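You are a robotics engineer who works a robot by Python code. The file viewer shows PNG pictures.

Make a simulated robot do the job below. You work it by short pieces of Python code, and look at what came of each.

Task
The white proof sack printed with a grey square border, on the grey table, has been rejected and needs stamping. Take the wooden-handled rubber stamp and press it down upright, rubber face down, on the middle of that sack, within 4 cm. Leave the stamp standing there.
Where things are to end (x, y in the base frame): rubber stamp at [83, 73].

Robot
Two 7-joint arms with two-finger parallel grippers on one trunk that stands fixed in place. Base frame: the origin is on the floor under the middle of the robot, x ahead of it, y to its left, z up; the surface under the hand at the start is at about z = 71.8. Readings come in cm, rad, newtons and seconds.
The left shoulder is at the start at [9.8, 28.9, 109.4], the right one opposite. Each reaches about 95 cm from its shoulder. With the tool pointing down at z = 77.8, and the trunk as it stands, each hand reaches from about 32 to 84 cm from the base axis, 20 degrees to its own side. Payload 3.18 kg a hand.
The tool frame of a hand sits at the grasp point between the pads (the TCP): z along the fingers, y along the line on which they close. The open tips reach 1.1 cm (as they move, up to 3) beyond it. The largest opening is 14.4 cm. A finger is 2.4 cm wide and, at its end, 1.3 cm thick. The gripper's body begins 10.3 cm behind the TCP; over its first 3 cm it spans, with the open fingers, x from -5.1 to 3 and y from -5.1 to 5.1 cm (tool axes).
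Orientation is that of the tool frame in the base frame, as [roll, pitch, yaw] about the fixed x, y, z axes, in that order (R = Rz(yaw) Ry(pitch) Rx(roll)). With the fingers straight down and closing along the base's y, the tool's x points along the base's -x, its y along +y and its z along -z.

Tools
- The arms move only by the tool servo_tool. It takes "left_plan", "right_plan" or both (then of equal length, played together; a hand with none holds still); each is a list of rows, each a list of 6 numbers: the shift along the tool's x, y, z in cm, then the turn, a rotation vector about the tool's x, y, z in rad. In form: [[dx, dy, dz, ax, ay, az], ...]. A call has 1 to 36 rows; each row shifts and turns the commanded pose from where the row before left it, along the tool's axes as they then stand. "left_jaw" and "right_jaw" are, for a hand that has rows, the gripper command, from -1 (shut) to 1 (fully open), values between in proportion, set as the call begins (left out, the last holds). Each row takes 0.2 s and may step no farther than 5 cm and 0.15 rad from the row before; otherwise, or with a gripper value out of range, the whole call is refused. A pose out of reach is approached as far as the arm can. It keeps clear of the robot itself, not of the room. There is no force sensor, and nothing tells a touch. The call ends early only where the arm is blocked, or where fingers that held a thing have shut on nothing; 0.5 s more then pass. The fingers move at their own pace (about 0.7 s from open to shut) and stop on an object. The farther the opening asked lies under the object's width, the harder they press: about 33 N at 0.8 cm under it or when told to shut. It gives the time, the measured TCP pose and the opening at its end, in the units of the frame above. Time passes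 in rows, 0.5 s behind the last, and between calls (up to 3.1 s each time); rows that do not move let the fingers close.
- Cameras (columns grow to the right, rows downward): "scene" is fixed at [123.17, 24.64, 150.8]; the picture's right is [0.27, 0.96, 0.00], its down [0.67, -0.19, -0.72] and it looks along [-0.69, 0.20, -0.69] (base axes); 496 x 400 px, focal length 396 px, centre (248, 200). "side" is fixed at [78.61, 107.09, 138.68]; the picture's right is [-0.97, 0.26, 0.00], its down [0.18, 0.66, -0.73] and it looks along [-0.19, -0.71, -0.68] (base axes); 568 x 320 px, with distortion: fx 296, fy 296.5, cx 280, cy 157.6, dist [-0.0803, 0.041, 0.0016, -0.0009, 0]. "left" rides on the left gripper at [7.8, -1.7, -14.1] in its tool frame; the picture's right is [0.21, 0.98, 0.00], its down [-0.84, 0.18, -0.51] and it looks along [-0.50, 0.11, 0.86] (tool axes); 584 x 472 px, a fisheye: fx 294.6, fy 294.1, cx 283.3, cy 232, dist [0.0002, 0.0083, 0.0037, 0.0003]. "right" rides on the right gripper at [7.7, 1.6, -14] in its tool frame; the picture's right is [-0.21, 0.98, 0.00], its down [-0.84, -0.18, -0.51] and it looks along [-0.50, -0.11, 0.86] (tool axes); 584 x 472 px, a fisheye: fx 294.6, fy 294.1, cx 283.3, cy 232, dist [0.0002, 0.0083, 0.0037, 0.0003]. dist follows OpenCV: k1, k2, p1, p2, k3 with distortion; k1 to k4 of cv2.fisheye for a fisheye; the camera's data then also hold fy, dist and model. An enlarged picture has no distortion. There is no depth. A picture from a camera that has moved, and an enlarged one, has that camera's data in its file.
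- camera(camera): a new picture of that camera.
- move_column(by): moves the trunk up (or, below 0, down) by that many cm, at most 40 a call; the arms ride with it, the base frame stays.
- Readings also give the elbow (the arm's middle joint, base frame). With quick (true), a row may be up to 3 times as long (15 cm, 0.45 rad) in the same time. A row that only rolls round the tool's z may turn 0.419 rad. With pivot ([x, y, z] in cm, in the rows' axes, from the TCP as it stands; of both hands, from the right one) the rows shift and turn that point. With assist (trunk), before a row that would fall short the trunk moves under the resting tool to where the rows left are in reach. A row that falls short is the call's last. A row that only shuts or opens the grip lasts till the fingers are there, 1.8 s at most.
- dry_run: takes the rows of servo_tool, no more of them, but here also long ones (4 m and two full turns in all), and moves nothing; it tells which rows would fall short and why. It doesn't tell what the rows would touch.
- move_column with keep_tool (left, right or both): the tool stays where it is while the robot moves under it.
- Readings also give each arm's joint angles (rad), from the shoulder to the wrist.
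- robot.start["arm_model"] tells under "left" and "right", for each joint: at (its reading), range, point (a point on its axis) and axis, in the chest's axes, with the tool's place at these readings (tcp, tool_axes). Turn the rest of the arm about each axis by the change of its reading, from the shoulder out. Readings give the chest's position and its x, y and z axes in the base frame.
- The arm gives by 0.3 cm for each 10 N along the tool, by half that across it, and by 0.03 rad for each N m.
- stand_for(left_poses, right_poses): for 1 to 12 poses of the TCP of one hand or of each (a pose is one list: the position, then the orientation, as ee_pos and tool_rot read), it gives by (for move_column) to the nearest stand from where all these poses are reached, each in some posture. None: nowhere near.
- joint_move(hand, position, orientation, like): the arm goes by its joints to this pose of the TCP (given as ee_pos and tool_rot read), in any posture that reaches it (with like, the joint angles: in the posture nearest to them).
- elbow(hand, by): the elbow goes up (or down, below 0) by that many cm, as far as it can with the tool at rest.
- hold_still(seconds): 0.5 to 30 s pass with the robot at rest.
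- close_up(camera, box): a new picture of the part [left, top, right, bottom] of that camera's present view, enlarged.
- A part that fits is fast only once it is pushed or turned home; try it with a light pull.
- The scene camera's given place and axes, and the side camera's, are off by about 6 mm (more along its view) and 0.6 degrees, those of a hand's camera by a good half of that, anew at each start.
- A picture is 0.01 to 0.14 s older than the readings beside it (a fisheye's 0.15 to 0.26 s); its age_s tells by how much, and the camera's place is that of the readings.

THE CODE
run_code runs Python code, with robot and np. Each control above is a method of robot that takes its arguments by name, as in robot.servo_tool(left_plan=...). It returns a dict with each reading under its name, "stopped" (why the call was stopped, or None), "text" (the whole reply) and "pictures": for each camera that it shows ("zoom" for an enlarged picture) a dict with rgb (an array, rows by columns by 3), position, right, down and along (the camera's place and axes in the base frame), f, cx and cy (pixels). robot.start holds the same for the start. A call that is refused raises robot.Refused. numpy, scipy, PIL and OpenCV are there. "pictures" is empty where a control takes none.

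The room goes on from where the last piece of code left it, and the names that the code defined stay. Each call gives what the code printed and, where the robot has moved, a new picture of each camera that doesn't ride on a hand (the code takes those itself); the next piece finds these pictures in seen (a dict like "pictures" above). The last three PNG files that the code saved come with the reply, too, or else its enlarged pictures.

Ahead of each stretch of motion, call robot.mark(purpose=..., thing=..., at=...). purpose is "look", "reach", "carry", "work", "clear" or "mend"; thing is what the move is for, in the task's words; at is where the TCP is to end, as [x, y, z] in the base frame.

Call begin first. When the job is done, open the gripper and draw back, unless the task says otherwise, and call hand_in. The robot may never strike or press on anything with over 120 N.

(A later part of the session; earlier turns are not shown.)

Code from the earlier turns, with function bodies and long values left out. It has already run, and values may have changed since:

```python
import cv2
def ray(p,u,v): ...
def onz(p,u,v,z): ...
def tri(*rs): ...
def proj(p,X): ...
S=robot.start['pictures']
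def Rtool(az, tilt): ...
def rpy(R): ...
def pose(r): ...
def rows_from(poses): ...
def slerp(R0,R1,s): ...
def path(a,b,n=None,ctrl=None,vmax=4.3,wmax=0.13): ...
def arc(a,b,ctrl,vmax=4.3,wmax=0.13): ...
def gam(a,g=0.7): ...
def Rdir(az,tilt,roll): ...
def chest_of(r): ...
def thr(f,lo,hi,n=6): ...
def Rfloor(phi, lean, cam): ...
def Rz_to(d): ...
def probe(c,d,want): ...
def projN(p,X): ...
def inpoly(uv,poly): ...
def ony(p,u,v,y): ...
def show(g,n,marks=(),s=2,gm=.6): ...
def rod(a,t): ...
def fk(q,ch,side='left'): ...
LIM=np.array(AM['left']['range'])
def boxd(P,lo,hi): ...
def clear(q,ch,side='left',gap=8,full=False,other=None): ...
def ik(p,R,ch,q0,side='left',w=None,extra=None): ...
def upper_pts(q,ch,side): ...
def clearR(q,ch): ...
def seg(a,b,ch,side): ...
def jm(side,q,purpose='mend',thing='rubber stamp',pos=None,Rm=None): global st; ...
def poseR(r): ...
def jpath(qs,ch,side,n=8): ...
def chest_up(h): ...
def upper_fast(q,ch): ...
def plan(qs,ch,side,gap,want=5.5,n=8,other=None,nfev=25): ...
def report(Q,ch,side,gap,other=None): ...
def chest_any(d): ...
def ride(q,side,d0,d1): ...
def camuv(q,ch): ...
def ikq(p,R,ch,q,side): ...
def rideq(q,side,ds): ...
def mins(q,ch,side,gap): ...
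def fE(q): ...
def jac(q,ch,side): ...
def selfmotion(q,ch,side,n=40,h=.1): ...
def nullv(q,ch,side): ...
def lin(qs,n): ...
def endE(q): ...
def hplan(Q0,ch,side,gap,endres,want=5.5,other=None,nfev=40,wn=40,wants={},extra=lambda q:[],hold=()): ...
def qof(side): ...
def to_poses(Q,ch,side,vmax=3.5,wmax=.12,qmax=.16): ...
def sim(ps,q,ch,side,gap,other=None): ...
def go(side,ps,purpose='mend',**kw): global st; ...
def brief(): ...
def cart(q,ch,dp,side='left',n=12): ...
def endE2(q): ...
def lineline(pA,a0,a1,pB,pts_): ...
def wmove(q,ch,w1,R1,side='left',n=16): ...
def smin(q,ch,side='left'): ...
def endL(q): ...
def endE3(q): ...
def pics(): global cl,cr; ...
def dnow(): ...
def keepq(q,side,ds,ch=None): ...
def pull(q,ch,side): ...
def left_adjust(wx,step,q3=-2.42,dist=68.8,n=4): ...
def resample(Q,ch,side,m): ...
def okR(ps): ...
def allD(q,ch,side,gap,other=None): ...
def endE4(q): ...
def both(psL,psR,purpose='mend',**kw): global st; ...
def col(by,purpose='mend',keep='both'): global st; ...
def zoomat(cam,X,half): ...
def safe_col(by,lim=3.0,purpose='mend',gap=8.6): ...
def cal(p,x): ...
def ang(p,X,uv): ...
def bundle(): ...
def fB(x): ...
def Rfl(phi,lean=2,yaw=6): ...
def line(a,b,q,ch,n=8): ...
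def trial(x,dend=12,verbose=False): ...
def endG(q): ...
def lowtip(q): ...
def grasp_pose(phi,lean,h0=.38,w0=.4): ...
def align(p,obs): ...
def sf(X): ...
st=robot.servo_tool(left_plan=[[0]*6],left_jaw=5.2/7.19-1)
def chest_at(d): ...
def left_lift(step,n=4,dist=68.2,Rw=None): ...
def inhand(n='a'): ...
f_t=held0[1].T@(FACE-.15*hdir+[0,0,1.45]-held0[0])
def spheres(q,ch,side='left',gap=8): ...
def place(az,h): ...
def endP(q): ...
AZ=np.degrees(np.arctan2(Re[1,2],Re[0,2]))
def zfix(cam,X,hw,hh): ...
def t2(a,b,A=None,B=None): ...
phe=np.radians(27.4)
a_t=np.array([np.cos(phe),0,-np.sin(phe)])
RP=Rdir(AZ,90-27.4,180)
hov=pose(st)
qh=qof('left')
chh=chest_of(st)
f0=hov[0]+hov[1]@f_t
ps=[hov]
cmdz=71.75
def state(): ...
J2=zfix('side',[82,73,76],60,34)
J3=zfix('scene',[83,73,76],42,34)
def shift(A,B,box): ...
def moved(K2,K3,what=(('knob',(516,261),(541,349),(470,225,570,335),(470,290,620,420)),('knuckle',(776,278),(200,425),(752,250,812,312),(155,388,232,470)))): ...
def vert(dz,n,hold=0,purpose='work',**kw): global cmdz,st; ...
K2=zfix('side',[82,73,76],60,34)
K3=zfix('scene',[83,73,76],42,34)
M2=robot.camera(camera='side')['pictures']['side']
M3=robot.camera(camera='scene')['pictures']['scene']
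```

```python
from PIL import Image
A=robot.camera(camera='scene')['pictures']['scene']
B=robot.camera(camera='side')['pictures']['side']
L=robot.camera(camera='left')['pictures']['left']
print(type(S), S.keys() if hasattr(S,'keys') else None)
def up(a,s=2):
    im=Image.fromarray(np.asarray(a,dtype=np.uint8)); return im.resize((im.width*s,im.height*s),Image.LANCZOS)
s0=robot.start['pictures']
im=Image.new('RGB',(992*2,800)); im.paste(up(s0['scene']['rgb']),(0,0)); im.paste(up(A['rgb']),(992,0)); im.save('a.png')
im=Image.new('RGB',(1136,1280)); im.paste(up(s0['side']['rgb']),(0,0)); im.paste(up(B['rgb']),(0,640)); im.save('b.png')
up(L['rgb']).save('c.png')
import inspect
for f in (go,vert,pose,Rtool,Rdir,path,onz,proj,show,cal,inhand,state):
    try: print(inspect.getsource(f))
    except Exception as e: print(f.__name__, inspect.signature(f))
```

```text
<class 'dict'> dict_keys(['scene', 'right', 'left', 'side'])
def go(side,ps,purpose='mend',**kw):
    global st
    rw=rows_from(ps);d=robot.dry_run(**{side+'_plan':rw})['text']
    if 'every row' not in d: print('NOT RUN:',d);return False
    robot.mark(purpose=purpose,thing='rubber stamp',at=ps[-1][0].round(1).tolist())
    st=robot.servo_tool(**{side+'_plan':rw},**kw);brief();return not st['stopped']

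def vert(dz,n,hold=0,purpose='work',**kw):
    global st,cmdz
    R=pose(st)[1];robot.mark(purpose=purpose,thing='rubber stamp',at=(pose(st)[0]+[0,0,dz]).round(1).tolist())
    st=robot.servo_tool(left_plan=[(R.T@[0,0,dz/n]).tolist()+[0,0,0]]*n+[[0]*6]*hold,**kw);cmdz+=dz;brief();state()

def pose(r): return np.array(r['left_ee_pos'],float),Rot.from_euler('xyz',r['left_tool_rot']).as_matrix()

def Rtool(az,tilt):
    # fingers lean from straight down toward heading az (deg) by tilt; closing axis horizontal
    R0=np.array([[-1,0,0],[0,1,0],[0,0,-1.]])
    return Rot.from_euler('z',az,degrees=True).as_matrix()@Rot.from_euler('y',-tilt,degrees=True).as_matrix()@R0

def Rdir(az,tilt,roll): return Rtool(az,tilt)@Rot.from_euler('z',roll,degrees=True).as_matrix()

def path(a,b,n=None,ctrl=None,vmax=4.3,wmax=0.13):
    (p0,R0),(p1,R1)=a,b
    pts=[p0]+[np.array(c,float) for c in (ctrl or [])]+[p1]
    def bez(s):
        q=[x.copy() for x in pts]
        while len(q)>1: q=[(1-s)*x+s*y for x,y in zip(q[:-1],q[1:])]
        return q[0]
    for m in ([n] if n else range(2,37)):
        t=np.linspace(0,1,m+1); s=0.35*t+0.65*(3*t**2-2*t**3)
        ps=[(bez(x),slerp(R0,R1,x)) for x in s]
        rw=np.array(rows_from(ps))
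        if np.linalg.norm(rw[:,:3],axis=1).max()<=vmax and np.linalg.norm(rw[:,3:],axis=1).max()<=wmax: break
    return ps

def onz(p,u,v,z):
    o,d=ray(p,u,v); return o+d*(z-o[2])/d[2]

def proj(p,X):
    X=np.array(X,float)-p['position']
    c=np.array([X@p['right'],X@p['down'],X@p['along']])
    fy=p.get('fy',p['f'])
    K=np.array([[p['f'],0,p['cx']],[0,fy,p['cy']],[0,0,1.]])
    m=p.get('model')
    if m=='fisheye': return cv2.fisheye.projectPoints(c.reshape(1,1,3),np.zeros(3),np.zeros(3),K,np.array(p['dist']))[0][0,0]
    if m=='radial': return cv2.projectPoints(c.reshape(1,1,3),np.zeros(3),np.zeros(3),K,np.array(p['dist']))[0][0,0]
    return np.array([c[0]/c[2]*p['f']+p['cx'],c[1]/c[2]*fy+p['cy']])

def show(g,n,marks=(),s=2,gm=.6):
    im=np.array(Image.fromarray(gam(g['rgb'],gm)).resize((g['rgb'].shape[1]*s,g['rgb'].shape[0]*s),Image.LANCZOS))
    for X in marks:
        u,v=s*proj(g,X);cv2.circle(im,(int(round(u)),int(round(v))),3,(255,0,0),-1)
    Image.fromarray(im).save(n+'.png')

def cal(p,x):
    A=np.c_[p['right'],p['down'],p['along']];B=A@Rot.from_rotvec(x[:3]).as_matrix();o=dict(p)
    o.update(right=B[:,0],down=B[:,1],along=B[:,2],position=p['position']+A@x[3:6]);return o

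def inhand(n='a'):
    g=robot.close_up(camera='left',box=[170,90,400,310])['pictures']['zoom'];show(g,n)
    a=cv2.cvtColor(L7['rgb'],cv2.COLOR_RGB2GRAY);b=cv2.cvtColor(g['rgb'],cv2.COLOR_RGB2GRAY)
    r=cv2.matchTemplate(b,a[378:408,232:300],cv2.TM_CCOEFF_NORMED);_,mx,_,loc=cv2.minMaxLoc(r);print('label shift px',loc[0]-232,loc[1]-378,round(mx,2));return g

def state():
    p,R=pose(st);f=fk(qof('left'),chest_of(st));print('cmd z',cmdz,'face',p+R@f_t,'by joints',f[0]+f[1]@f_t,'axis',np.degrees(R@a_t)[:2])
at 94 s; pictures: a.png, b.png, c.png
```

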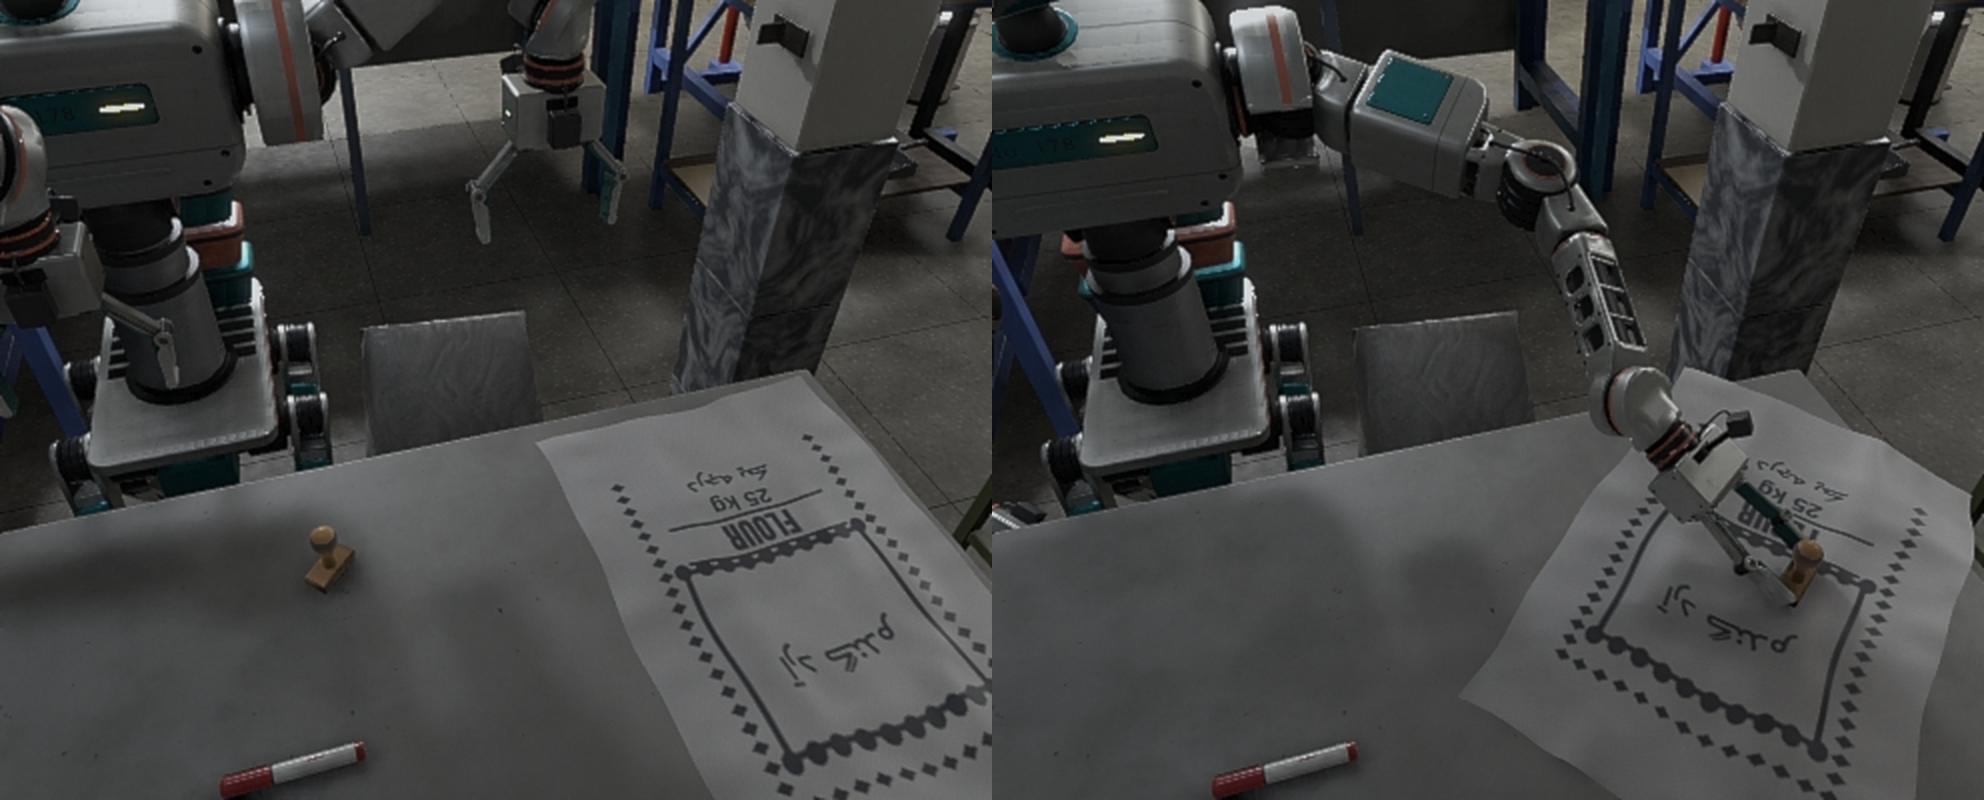

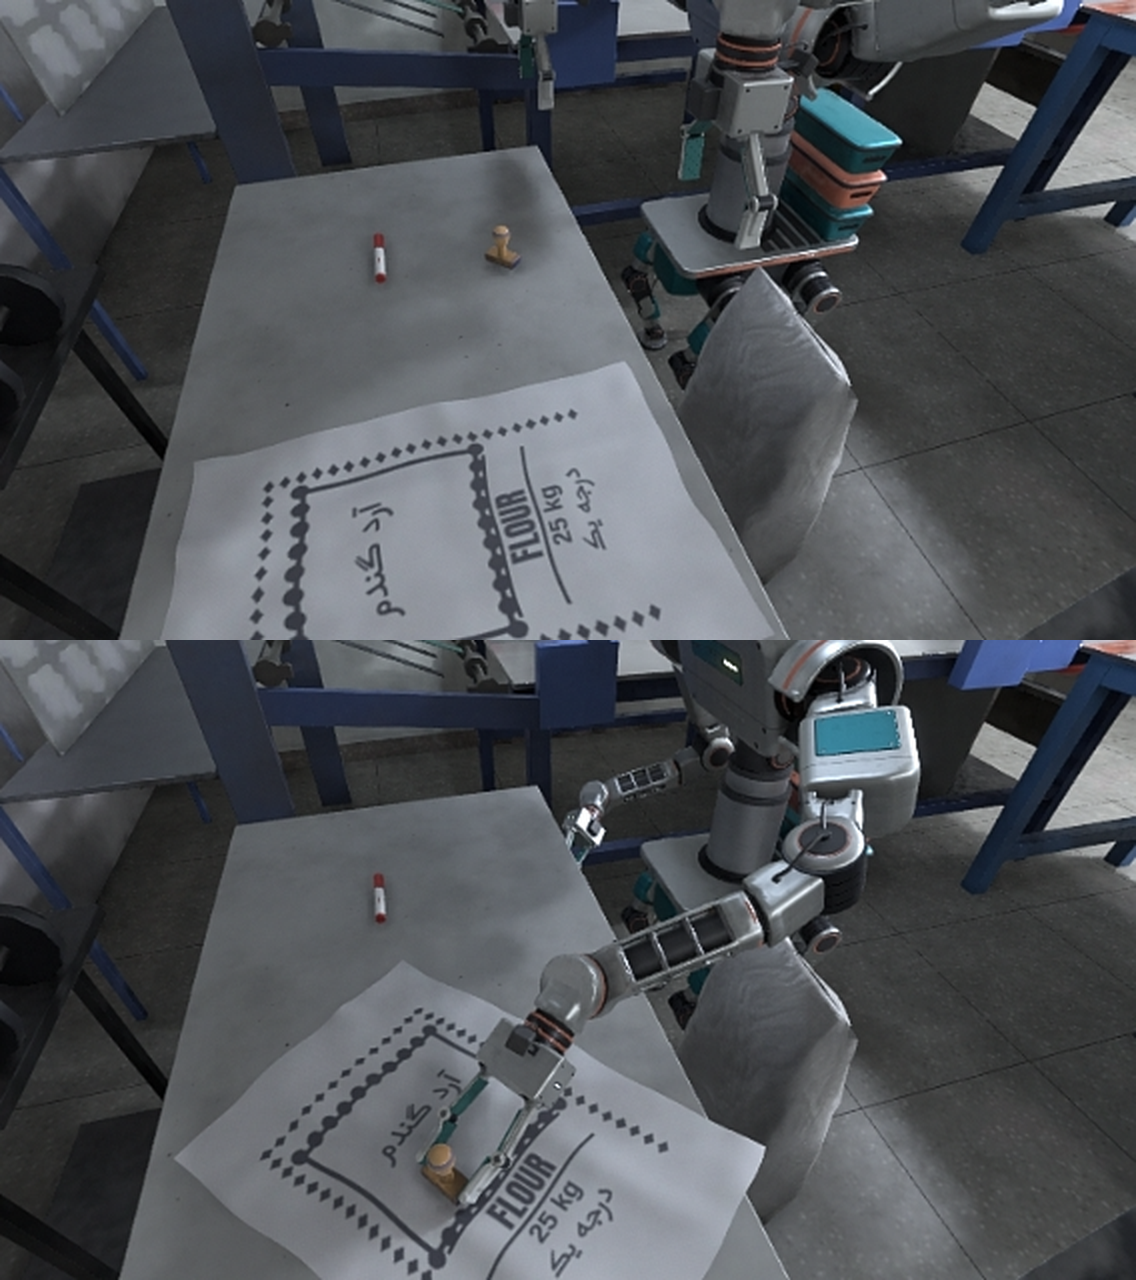

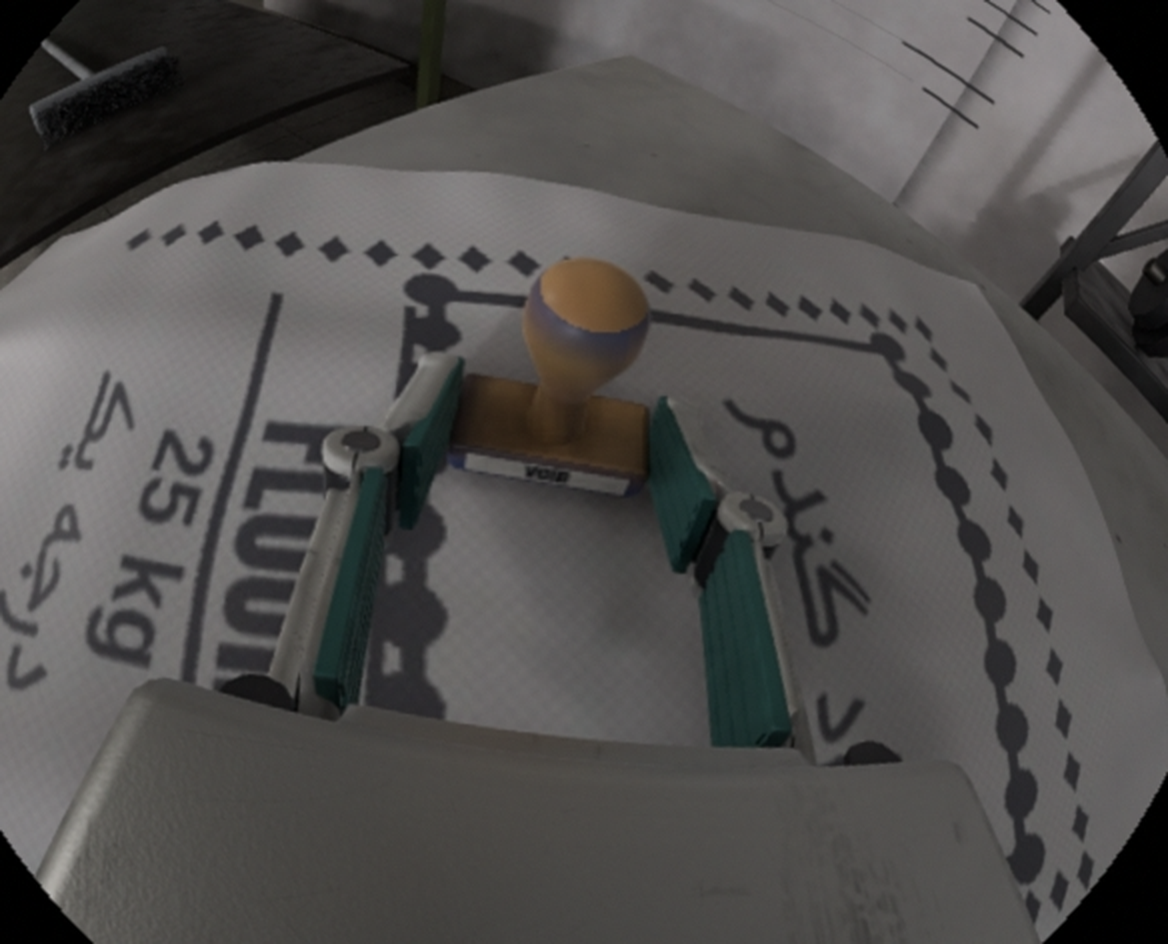

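```python
def projN(p,X):
    X=np.array(X,float)-p['position']
    c=np.stack([X@p['right'],X@p['down'],X@p['along']],-1).reshape(-1,1,3)
    K=np.array([[p['f'],0,p['cx']],[0,p.get('fy',p['f']),p['cy']],[0,0,1.]]);m=p.get('model')
    if m=='fisheye': return cv2.fisheye.projectPoints(c,np.zeros(3),np.zeros(3),K,np.array(p['dist']))[0][:,0]
    if m=='radial': return cv2.projectPoints(c,np.zeros(3),np.zeros(3),K,np.array(p['dist']))[0][:,0]
    c=c[:,0];return np.c_[c[:,0]/c[:,2]*K[0,0]+K[0,2],c[:,1]/c[:,2]*K[1,1]+K[1,2]]
X0,X1,Y0,Y1,PX=38,128,28,118,8
gx,gy=np.meshgrid(np.arange(X0,X1,1/PX),np.arange(Y1,Y0,-1/PX))
_mp={}
def top(p,name,z=71.6):
    if name not in _mp:
        uv=projN(p,np.c_[gx.ravel(),gy.ravel(),np.full(gx.size,z)]).reshape(*gx.shape,2).astype(np.float32);_mp[name]=uv
    uv=_mp[name];return cv2.remap(np.asarray(p['rgb'],np.uint8),uv[...,0],uv[...,1],cv2.INTER_CUBIC)
def w2p(x,y): return ((x-X0)*PX,(Y1-y)*PX)
from scipy.optimize import minimize
from scipy.ndimage import map_coordinates,gaussian_filter
def hp(im):
    g=cv2.cvtColor(im,cv2.COLOR_RGB2GRAY).astype(float);v=(cv2.erode((g>0).astype(np.uint8),np.ones((25,25)))>0)
    g=np.log(g+5);return np.clip(gaussian_filter(g,1.5)-gaussian_filter(g,8),-.4,.25)*v
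ref={n:hp(top(s0[n],n)) for n in('scene','side')}
mk=(gx>60)&(gx<106)&(gy>55)&(gy<90);mk[::2]=False;mk[:,::2]=False
C0=np.array([83,72.6])
def sackfit(p,n,inits=None):
    cur=hp(top(p,n));a=ref[n][mk];P=np.c_[gx[mk],gy[mk]]-C0
    def c(x):
        t=np.radians(x[0]);Q=P@np.array([[np.cos(t),np.sin(t)],[-np.sin(t),np.cos(t)]])+C0+x[1:]
        u,v=w2p(Q[:,0],Q[:,1]);b=map_coordinates(cur,[v,u],order=1);return -(a@b)/np.sqrt((a@a)*(b@b)+1e-9)
    # coarse: rotate + cross-correlate
    best=[]
    rm=(ref[n]*((gx>60)&(gx<106)&(gy>55)&(gy<90))).astype(np.float32)
    for th in np.arange(-60,30,1.5):
        M=cv2.getRotationMatrix2D(w2p(*C0),th,1);r=cv2.warpAffine(rm,M,rm.shape[::-1])[80:-80,80:-80]
        cc=cv2.matchTemplate(cur.astype(np.float32),r,cv2.TM_CCORR);_,mx,_,loc=cv2.minMaxLoc(cc);best.append((mx,th,(loc[0]-80)/PX,-(loc[1]-80)/PX))
    b=max(best);r=minimize(c,b[1:],method='Nelder-Mead',options=dict(initial_simplex=np.array(b[1:])+np.r_[np.zeros((1,3)),np.diag([1,.3,.3])]));return r.x.round(2),round(-r.fun,2)
print(sackfit(A,'scene'),sackfit(B,'side'))
def grid(im):
    im=gam(im,.7).copy()
    for x in range(40,128,10):
        u=int(w2p(x,0)[0]);cv2.line(im,(u,0),(u,12),(255,255,0),1);cv2.putText(im,str(x),(u,24),0,.4,(255,255,0))
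    for y in range(30,118,10):
        v=int(w2p(0,y)[1]);cv2.line(im,(0,v),(12,v),(255,255,0),1);cv2.putText(im,str(y),(14,v),0,.4,(255,255,0))
    cv2.drawMarker(im,tuple(int(v) for v in w2p(*C0)),(255,0,0),0,12);return im
Image.fromarray(np.vstack([np.hstack([grid(top(s0['scene'],'scene')),grid(top(A,'scene'))]),np.hstack([grid(top(s0['side'],'side')),grid(top(B,'side'))])])).save('a.png')
```

```text
(array([-50.42,  -2.85,  -3.27]), np.float64(0.6)) (array([-50.26,  -2.5 ,  -3.48]), np.float64(0.64))
at 94 s; pictures: a.png
```

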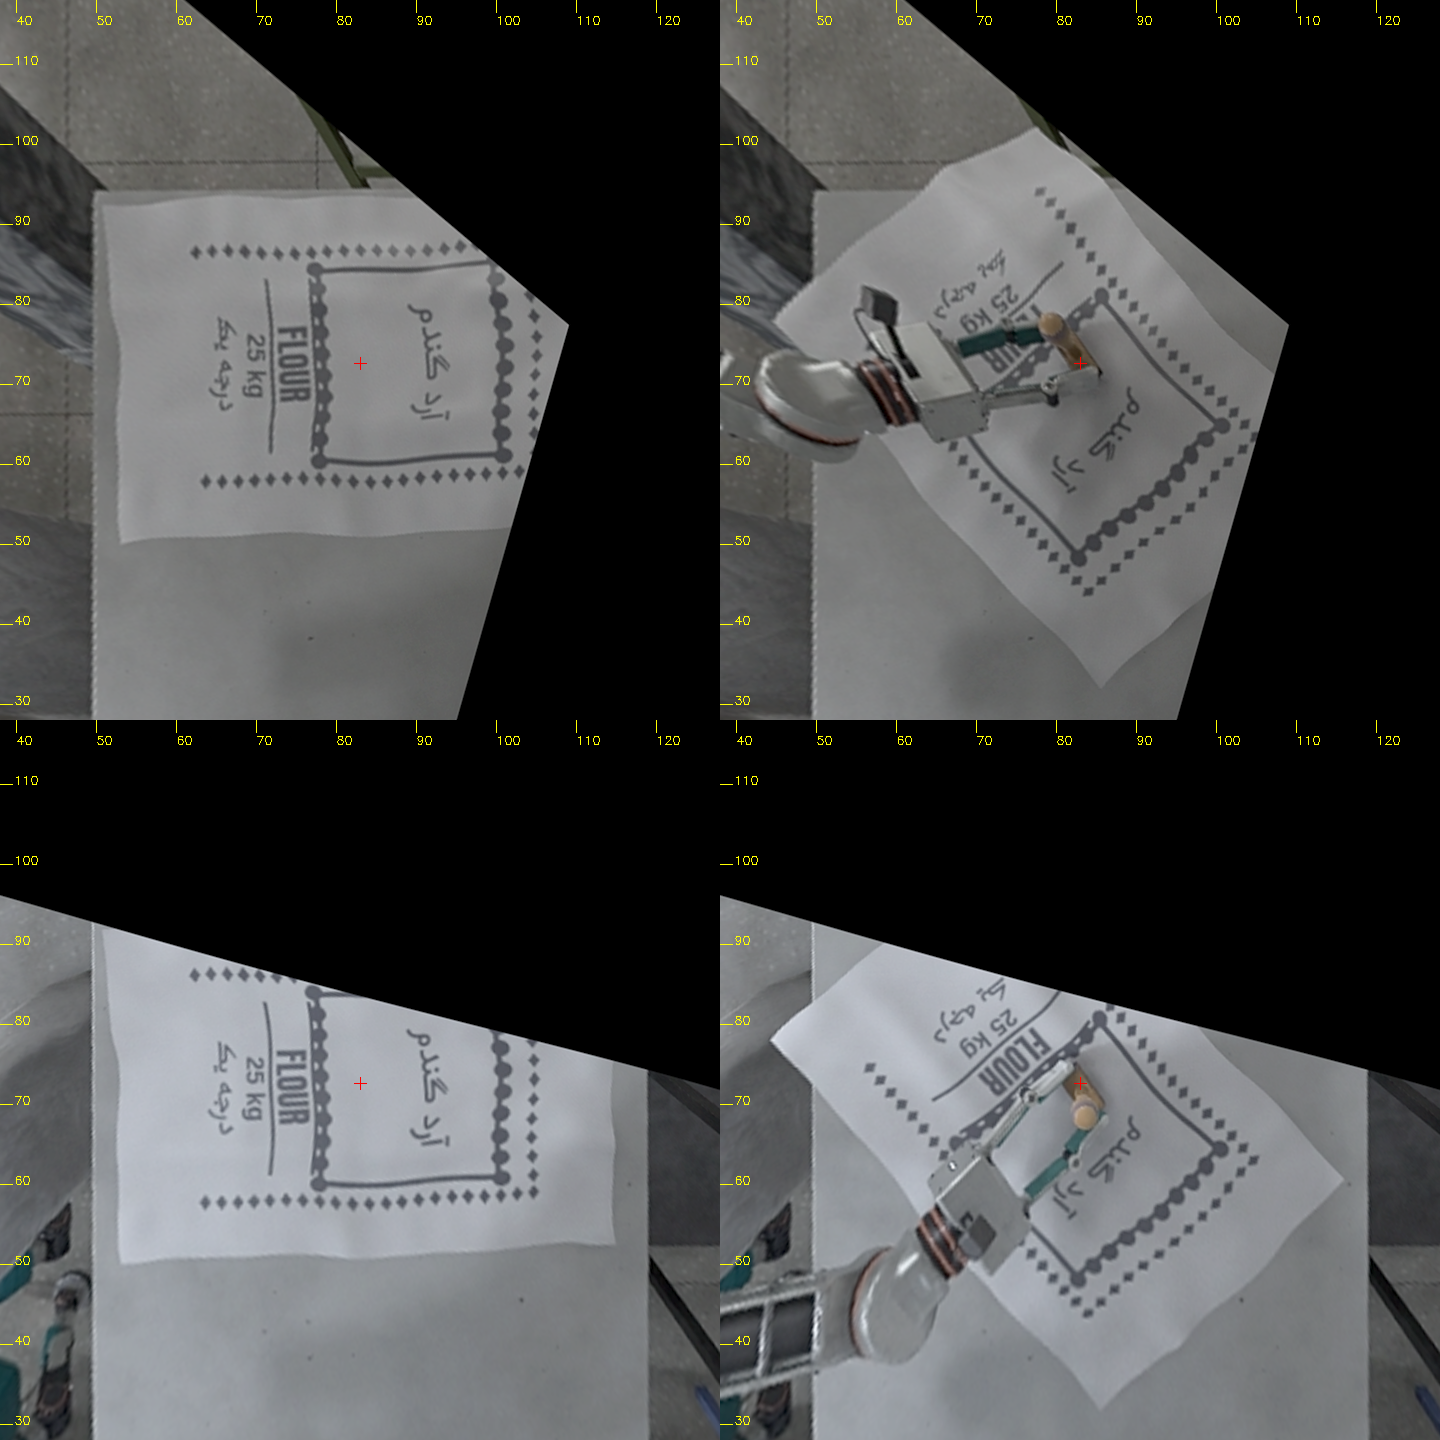

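```python
print('M',sackfit(M3,'scene'),sackfit(M2,'side'))
st=robot.hold_still(seconds=1.0);brief()
A=robot.camera(camera='scene')['pictures']['scene']
B=robot.camera(camera='side')['pictures']['side']
z1=robot.close_up(camera='scene',box=[400,180,496,290])['pictures']['zoom']
z2=robot.close_up(camera='side',box=[330,220,420,310])['pictures']['zoom']
z3=robot.close_up(camera='side',box=[190,235,260,295])['pictures']['zoom']
print(sackfit(A,'scene'),sackfit(B,'side'))
show(z1,'a');show(z2,'b');show(z3,'c')
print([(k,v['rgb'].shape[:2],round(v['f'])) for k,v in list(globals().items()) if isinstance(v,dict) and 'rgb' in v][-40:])
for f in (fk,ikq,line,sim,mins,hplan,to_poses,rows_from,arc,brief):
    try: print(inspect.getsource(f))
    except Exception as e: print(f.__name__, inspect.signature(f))
```

```text
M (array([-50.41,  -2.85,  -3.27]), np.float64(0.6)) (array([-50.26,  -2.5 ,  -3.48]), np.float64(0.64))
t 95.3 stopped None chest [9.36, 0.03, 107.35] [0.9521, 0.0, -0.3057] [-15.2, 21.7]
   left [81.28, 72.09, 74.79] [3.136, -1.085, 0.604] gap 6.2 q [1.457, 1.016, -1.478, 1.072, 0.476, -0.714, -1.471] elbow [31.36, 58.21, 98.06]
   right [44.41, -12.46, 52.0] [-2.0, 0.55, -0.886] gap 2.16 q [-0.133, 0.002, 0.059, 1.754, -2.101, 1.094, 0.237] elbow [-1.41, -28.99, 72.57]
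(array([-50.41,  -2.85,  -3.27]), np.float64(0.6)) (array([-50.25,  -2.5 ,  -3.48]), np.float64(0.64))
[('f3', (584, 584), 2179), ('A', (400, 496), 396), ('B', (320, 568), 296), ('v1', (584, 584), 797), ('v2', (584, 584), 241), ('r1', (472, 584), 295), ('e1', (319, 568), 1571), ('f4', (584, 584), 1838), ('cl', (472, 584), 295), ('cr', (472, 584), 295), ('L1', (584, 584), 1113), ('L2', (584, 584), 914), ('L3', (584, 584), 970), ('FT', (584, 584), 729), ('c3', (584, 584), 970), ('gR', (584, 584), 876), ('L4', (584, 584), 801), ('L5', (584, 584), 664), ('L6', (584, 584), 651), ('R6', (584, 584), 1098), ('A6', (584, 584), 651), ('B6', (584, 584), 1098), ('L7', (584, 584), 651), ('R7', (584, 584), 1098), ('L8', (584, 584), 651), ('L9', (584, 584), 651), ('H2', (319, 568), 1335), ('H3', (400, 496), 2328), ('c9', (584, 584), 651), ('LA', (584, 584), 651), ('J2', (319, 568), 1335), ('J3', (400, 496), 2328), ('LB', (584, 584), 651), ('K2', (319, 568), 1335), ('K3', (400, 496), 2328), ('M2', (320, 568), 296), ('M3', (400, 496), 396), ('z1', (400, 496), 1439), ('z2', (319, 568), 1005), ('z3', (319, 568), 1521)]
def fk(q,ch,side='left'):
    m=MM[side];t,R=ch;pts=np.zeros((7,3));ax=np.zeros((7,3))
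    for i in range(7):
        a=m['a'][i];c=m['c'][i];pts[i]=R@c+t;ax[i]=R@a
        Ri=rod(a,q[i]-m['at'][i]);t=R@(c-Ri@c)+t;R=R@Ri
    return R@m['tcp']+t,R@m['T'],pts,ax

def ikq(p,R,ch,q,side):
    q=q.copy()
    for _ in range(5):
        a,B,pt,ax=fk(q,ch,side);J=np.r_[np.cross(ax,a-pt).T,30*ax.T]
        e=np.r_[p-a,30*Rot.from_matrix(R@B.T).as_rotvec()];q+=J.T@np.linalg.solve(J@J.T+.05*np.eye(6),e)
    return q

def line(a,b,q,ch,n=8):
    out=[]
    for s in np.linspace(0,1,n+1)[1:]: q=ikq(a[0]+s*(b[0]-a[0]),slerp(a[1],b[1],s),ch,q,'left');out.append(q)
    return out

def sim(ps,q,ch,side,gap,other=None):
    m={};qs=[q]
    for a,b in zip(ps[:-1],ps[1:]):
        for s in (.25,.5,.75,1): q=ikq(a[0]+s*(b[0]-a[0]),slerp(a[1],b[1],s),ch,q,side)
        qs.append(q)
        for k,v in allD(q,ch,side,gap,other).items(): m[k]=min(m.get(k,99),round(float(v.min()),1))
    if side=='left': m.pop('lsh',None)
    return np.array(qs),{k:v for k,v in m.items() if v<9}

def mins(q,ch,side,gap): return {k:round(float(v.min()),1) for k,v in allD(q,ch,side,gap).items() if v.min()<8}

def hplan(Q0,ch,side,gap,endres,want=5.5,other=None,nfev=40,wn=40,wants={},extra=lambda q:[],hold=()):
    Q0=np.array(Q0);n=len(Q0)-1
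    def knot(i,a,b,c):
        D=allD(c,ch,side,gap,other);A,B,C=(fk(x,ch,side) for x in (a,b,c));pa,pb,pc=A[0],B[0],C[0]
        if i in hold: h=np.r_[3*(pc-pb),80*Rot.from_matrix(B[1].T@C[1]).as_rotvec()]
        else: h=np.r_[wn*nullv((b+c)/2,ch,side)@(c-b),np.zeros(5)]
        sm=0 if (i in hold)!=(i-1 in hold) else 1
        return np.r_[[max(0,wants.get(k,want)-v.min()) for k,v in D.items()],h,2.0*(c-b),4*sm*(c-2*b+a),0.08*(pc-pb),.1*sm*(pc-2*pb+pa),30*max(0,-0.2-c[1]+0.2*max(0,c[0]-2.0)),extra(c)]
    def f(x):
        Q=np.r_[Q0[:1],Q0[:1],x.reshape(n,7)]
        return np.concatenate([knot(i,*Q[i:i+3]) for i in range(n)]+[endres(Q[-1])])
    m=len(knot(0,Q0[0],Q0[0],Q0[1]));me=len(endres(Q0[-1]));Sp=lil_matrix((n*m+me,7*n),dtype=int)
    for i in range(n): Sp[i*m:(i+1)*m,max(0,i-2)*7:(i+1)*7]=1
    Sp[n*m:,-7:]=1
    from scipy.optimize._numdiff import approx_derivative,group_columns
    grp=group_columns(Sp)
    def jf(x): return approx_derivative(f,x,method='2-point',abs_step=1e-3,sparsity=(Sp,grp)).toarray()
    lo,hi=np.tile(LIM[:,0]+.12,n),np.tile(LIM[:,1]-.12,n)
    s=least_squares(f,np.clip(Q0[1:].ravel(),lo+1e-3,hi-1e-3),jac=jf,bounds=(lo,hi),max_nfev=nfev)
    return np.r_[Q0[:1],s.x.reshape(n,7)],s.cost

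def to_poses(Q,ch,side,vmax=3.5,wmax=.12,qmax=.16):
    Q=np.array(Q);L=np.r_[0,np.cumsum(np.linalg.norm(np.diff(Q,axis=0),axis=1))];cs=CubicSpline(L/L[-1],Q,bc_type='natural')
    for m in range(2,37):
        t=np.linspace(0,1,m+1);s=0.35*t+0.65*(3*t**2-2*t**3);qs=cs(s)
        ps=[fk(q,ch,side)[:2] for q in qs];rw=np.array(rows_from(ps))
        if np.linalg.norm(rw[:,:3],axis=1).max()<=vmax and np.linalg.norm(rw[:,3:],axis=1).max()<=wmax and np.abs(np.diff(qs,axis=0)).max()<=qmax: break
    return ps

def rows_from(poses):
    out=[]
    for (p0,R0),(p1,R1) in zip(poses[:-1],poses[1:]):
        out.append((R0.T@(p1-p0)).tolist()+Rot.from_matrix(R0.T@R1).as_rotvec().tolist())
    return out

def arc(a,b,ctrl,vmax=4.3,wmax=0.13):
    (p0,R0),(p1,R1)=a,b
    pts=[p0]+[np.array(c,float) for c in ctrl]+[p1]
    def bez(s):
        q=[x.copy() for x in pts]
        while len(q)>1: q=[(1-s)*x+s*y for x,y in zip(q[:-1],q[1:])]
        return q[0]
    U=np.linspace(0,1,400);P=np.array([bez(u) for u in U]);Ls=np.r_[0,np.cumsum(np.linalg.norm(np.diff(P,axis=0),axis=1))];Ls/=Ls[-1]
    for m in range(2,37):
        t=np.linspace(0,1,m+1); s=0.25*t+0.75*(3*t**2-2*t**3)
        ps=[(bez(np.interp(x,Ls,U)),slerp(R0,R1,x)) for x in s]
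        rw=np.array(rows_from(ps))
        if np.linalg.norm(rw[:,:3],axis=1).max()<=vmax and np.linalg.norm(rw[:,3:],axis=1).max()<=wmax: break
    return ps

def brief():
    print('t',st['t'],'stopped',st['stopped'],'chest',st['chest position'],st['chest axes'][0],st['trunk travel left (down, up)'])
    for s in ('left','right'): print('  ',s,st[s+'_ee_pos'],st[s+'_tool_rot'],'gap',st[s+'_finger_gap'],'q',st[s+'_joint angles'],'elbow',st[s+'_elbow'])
at 95 s; pictures: scene, side, a.png, b.png, c.png
```

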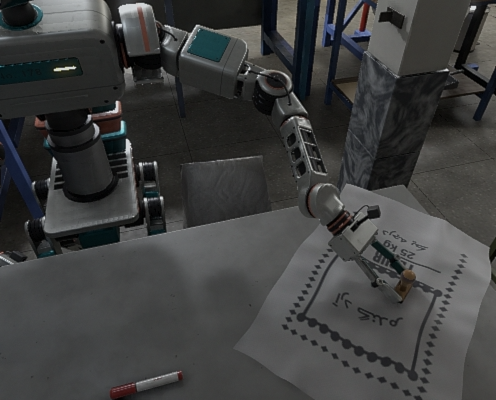

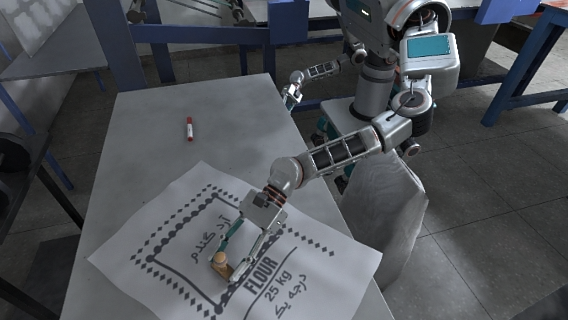

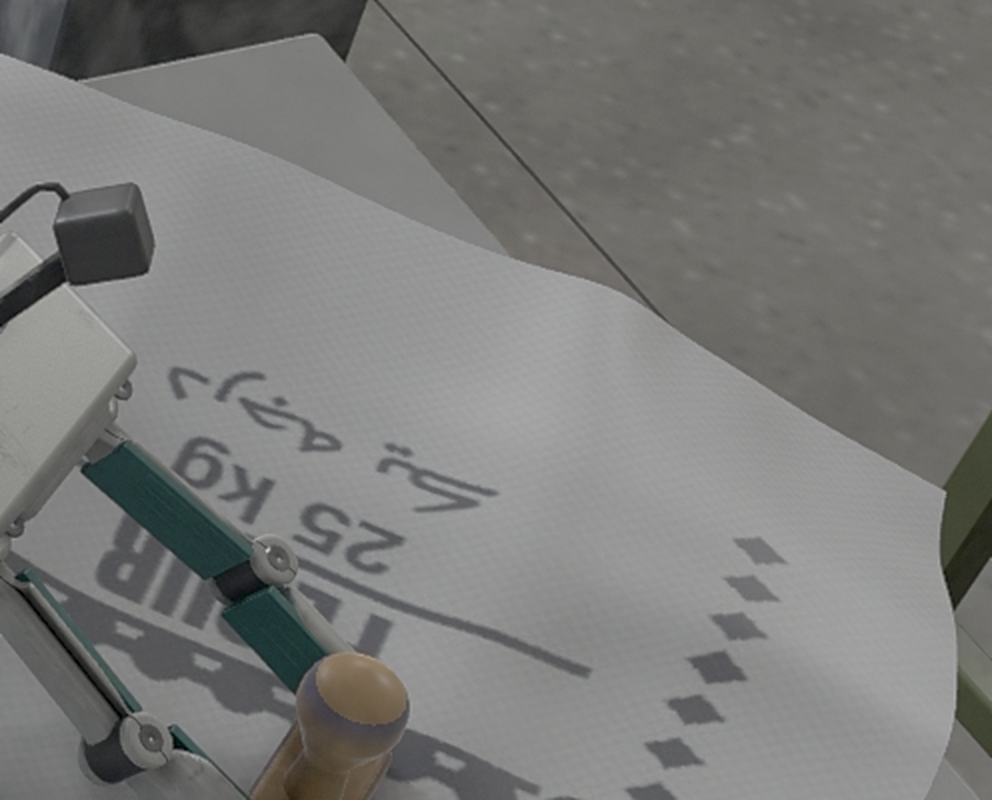

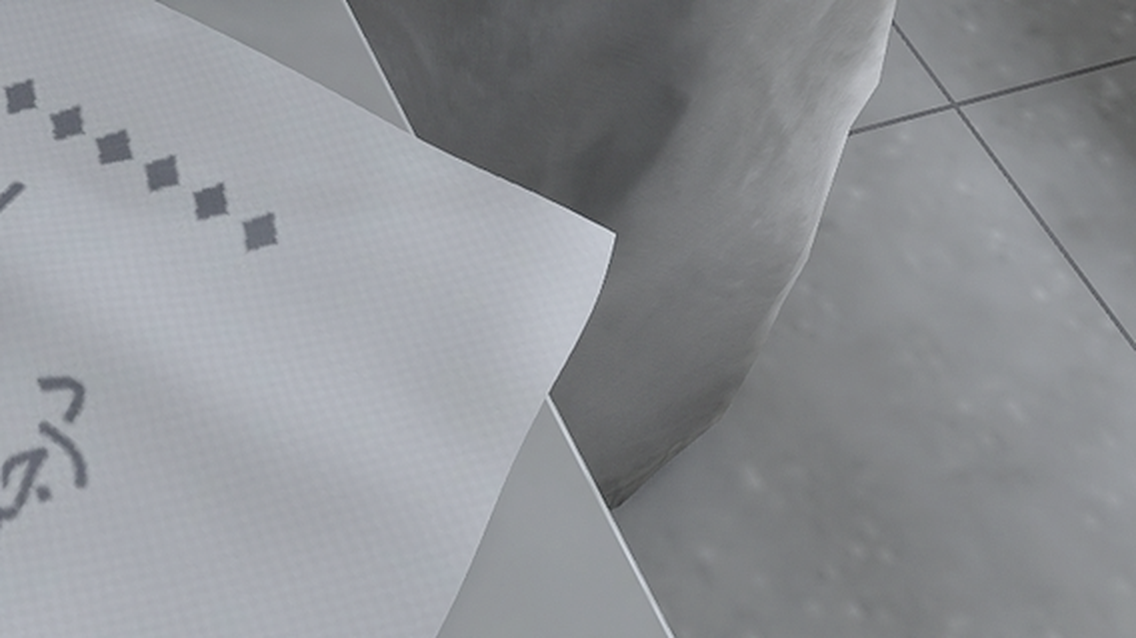

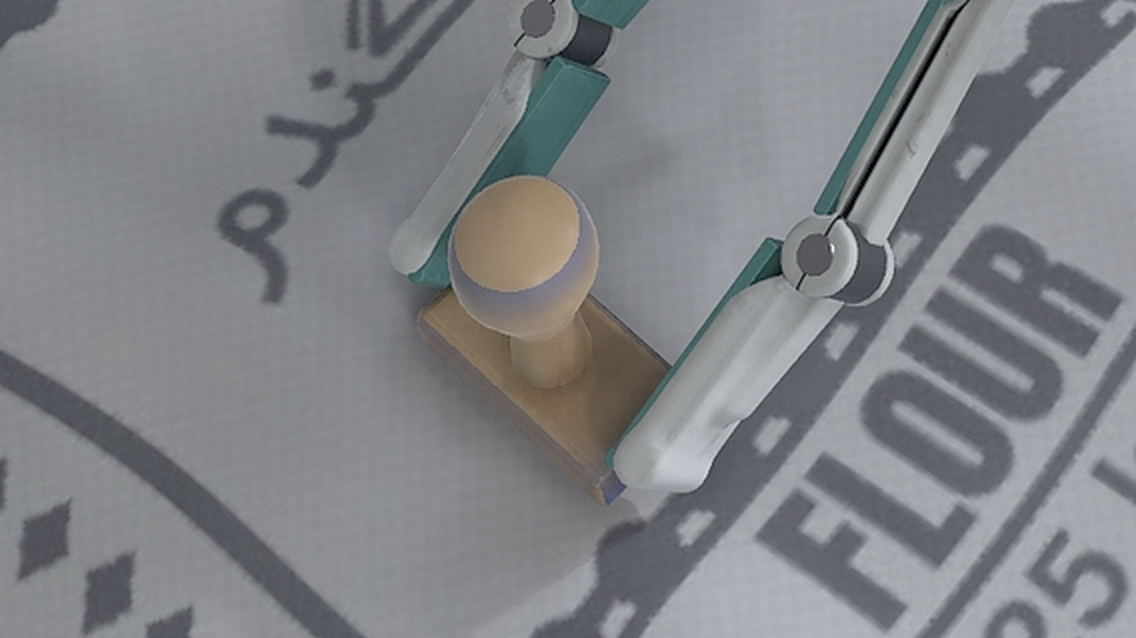

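```python
ims=[]
for k in ('H2','J2','K2','z3','H3','J3','K3','A'):
    g=globals()[k];_mp.pop('tmp',None);t=top(g,'tmp');t=gam(t,.7)[240:480,240:480].copy();t=cv2.resize(t,None,fx=1.6,fy=1.6);cv2.putText(t,k,(5,20),0,.7,(255,255,0));ims.append(t)
Image.fromarray(np.vstack([np.hstack(ims[:4]),np.hstack(ims[4:])])).save('a.png')
ims=[]
for k in ('L9','c9','LA','LB'):
    t=gam(globals()[k]['rgb'],.6).copy();cv2.putText(t,k,(5,20),0,.7,(255,255,0));ims.append(t)
Image.fromarray(np.vstack([np.hstack(ims[:2]),np.hstack(ims[2:])])).save('b.png')
print(LIM, f_t,a_t,AZ)
```

```text
[[-1.15  2.97]
 [-0.4   2.57]
 [-2.57  2.57]
 [ 0.03  2.51]
 [-2.86  2.86]
 [-2.86  2.86]
 [-3.    3.  ]] [-1.66  0.    3.  ] [ 0.89  0.   -0.46] 34.451068994725404
at 95 s; pictures: a.png, b.png
```

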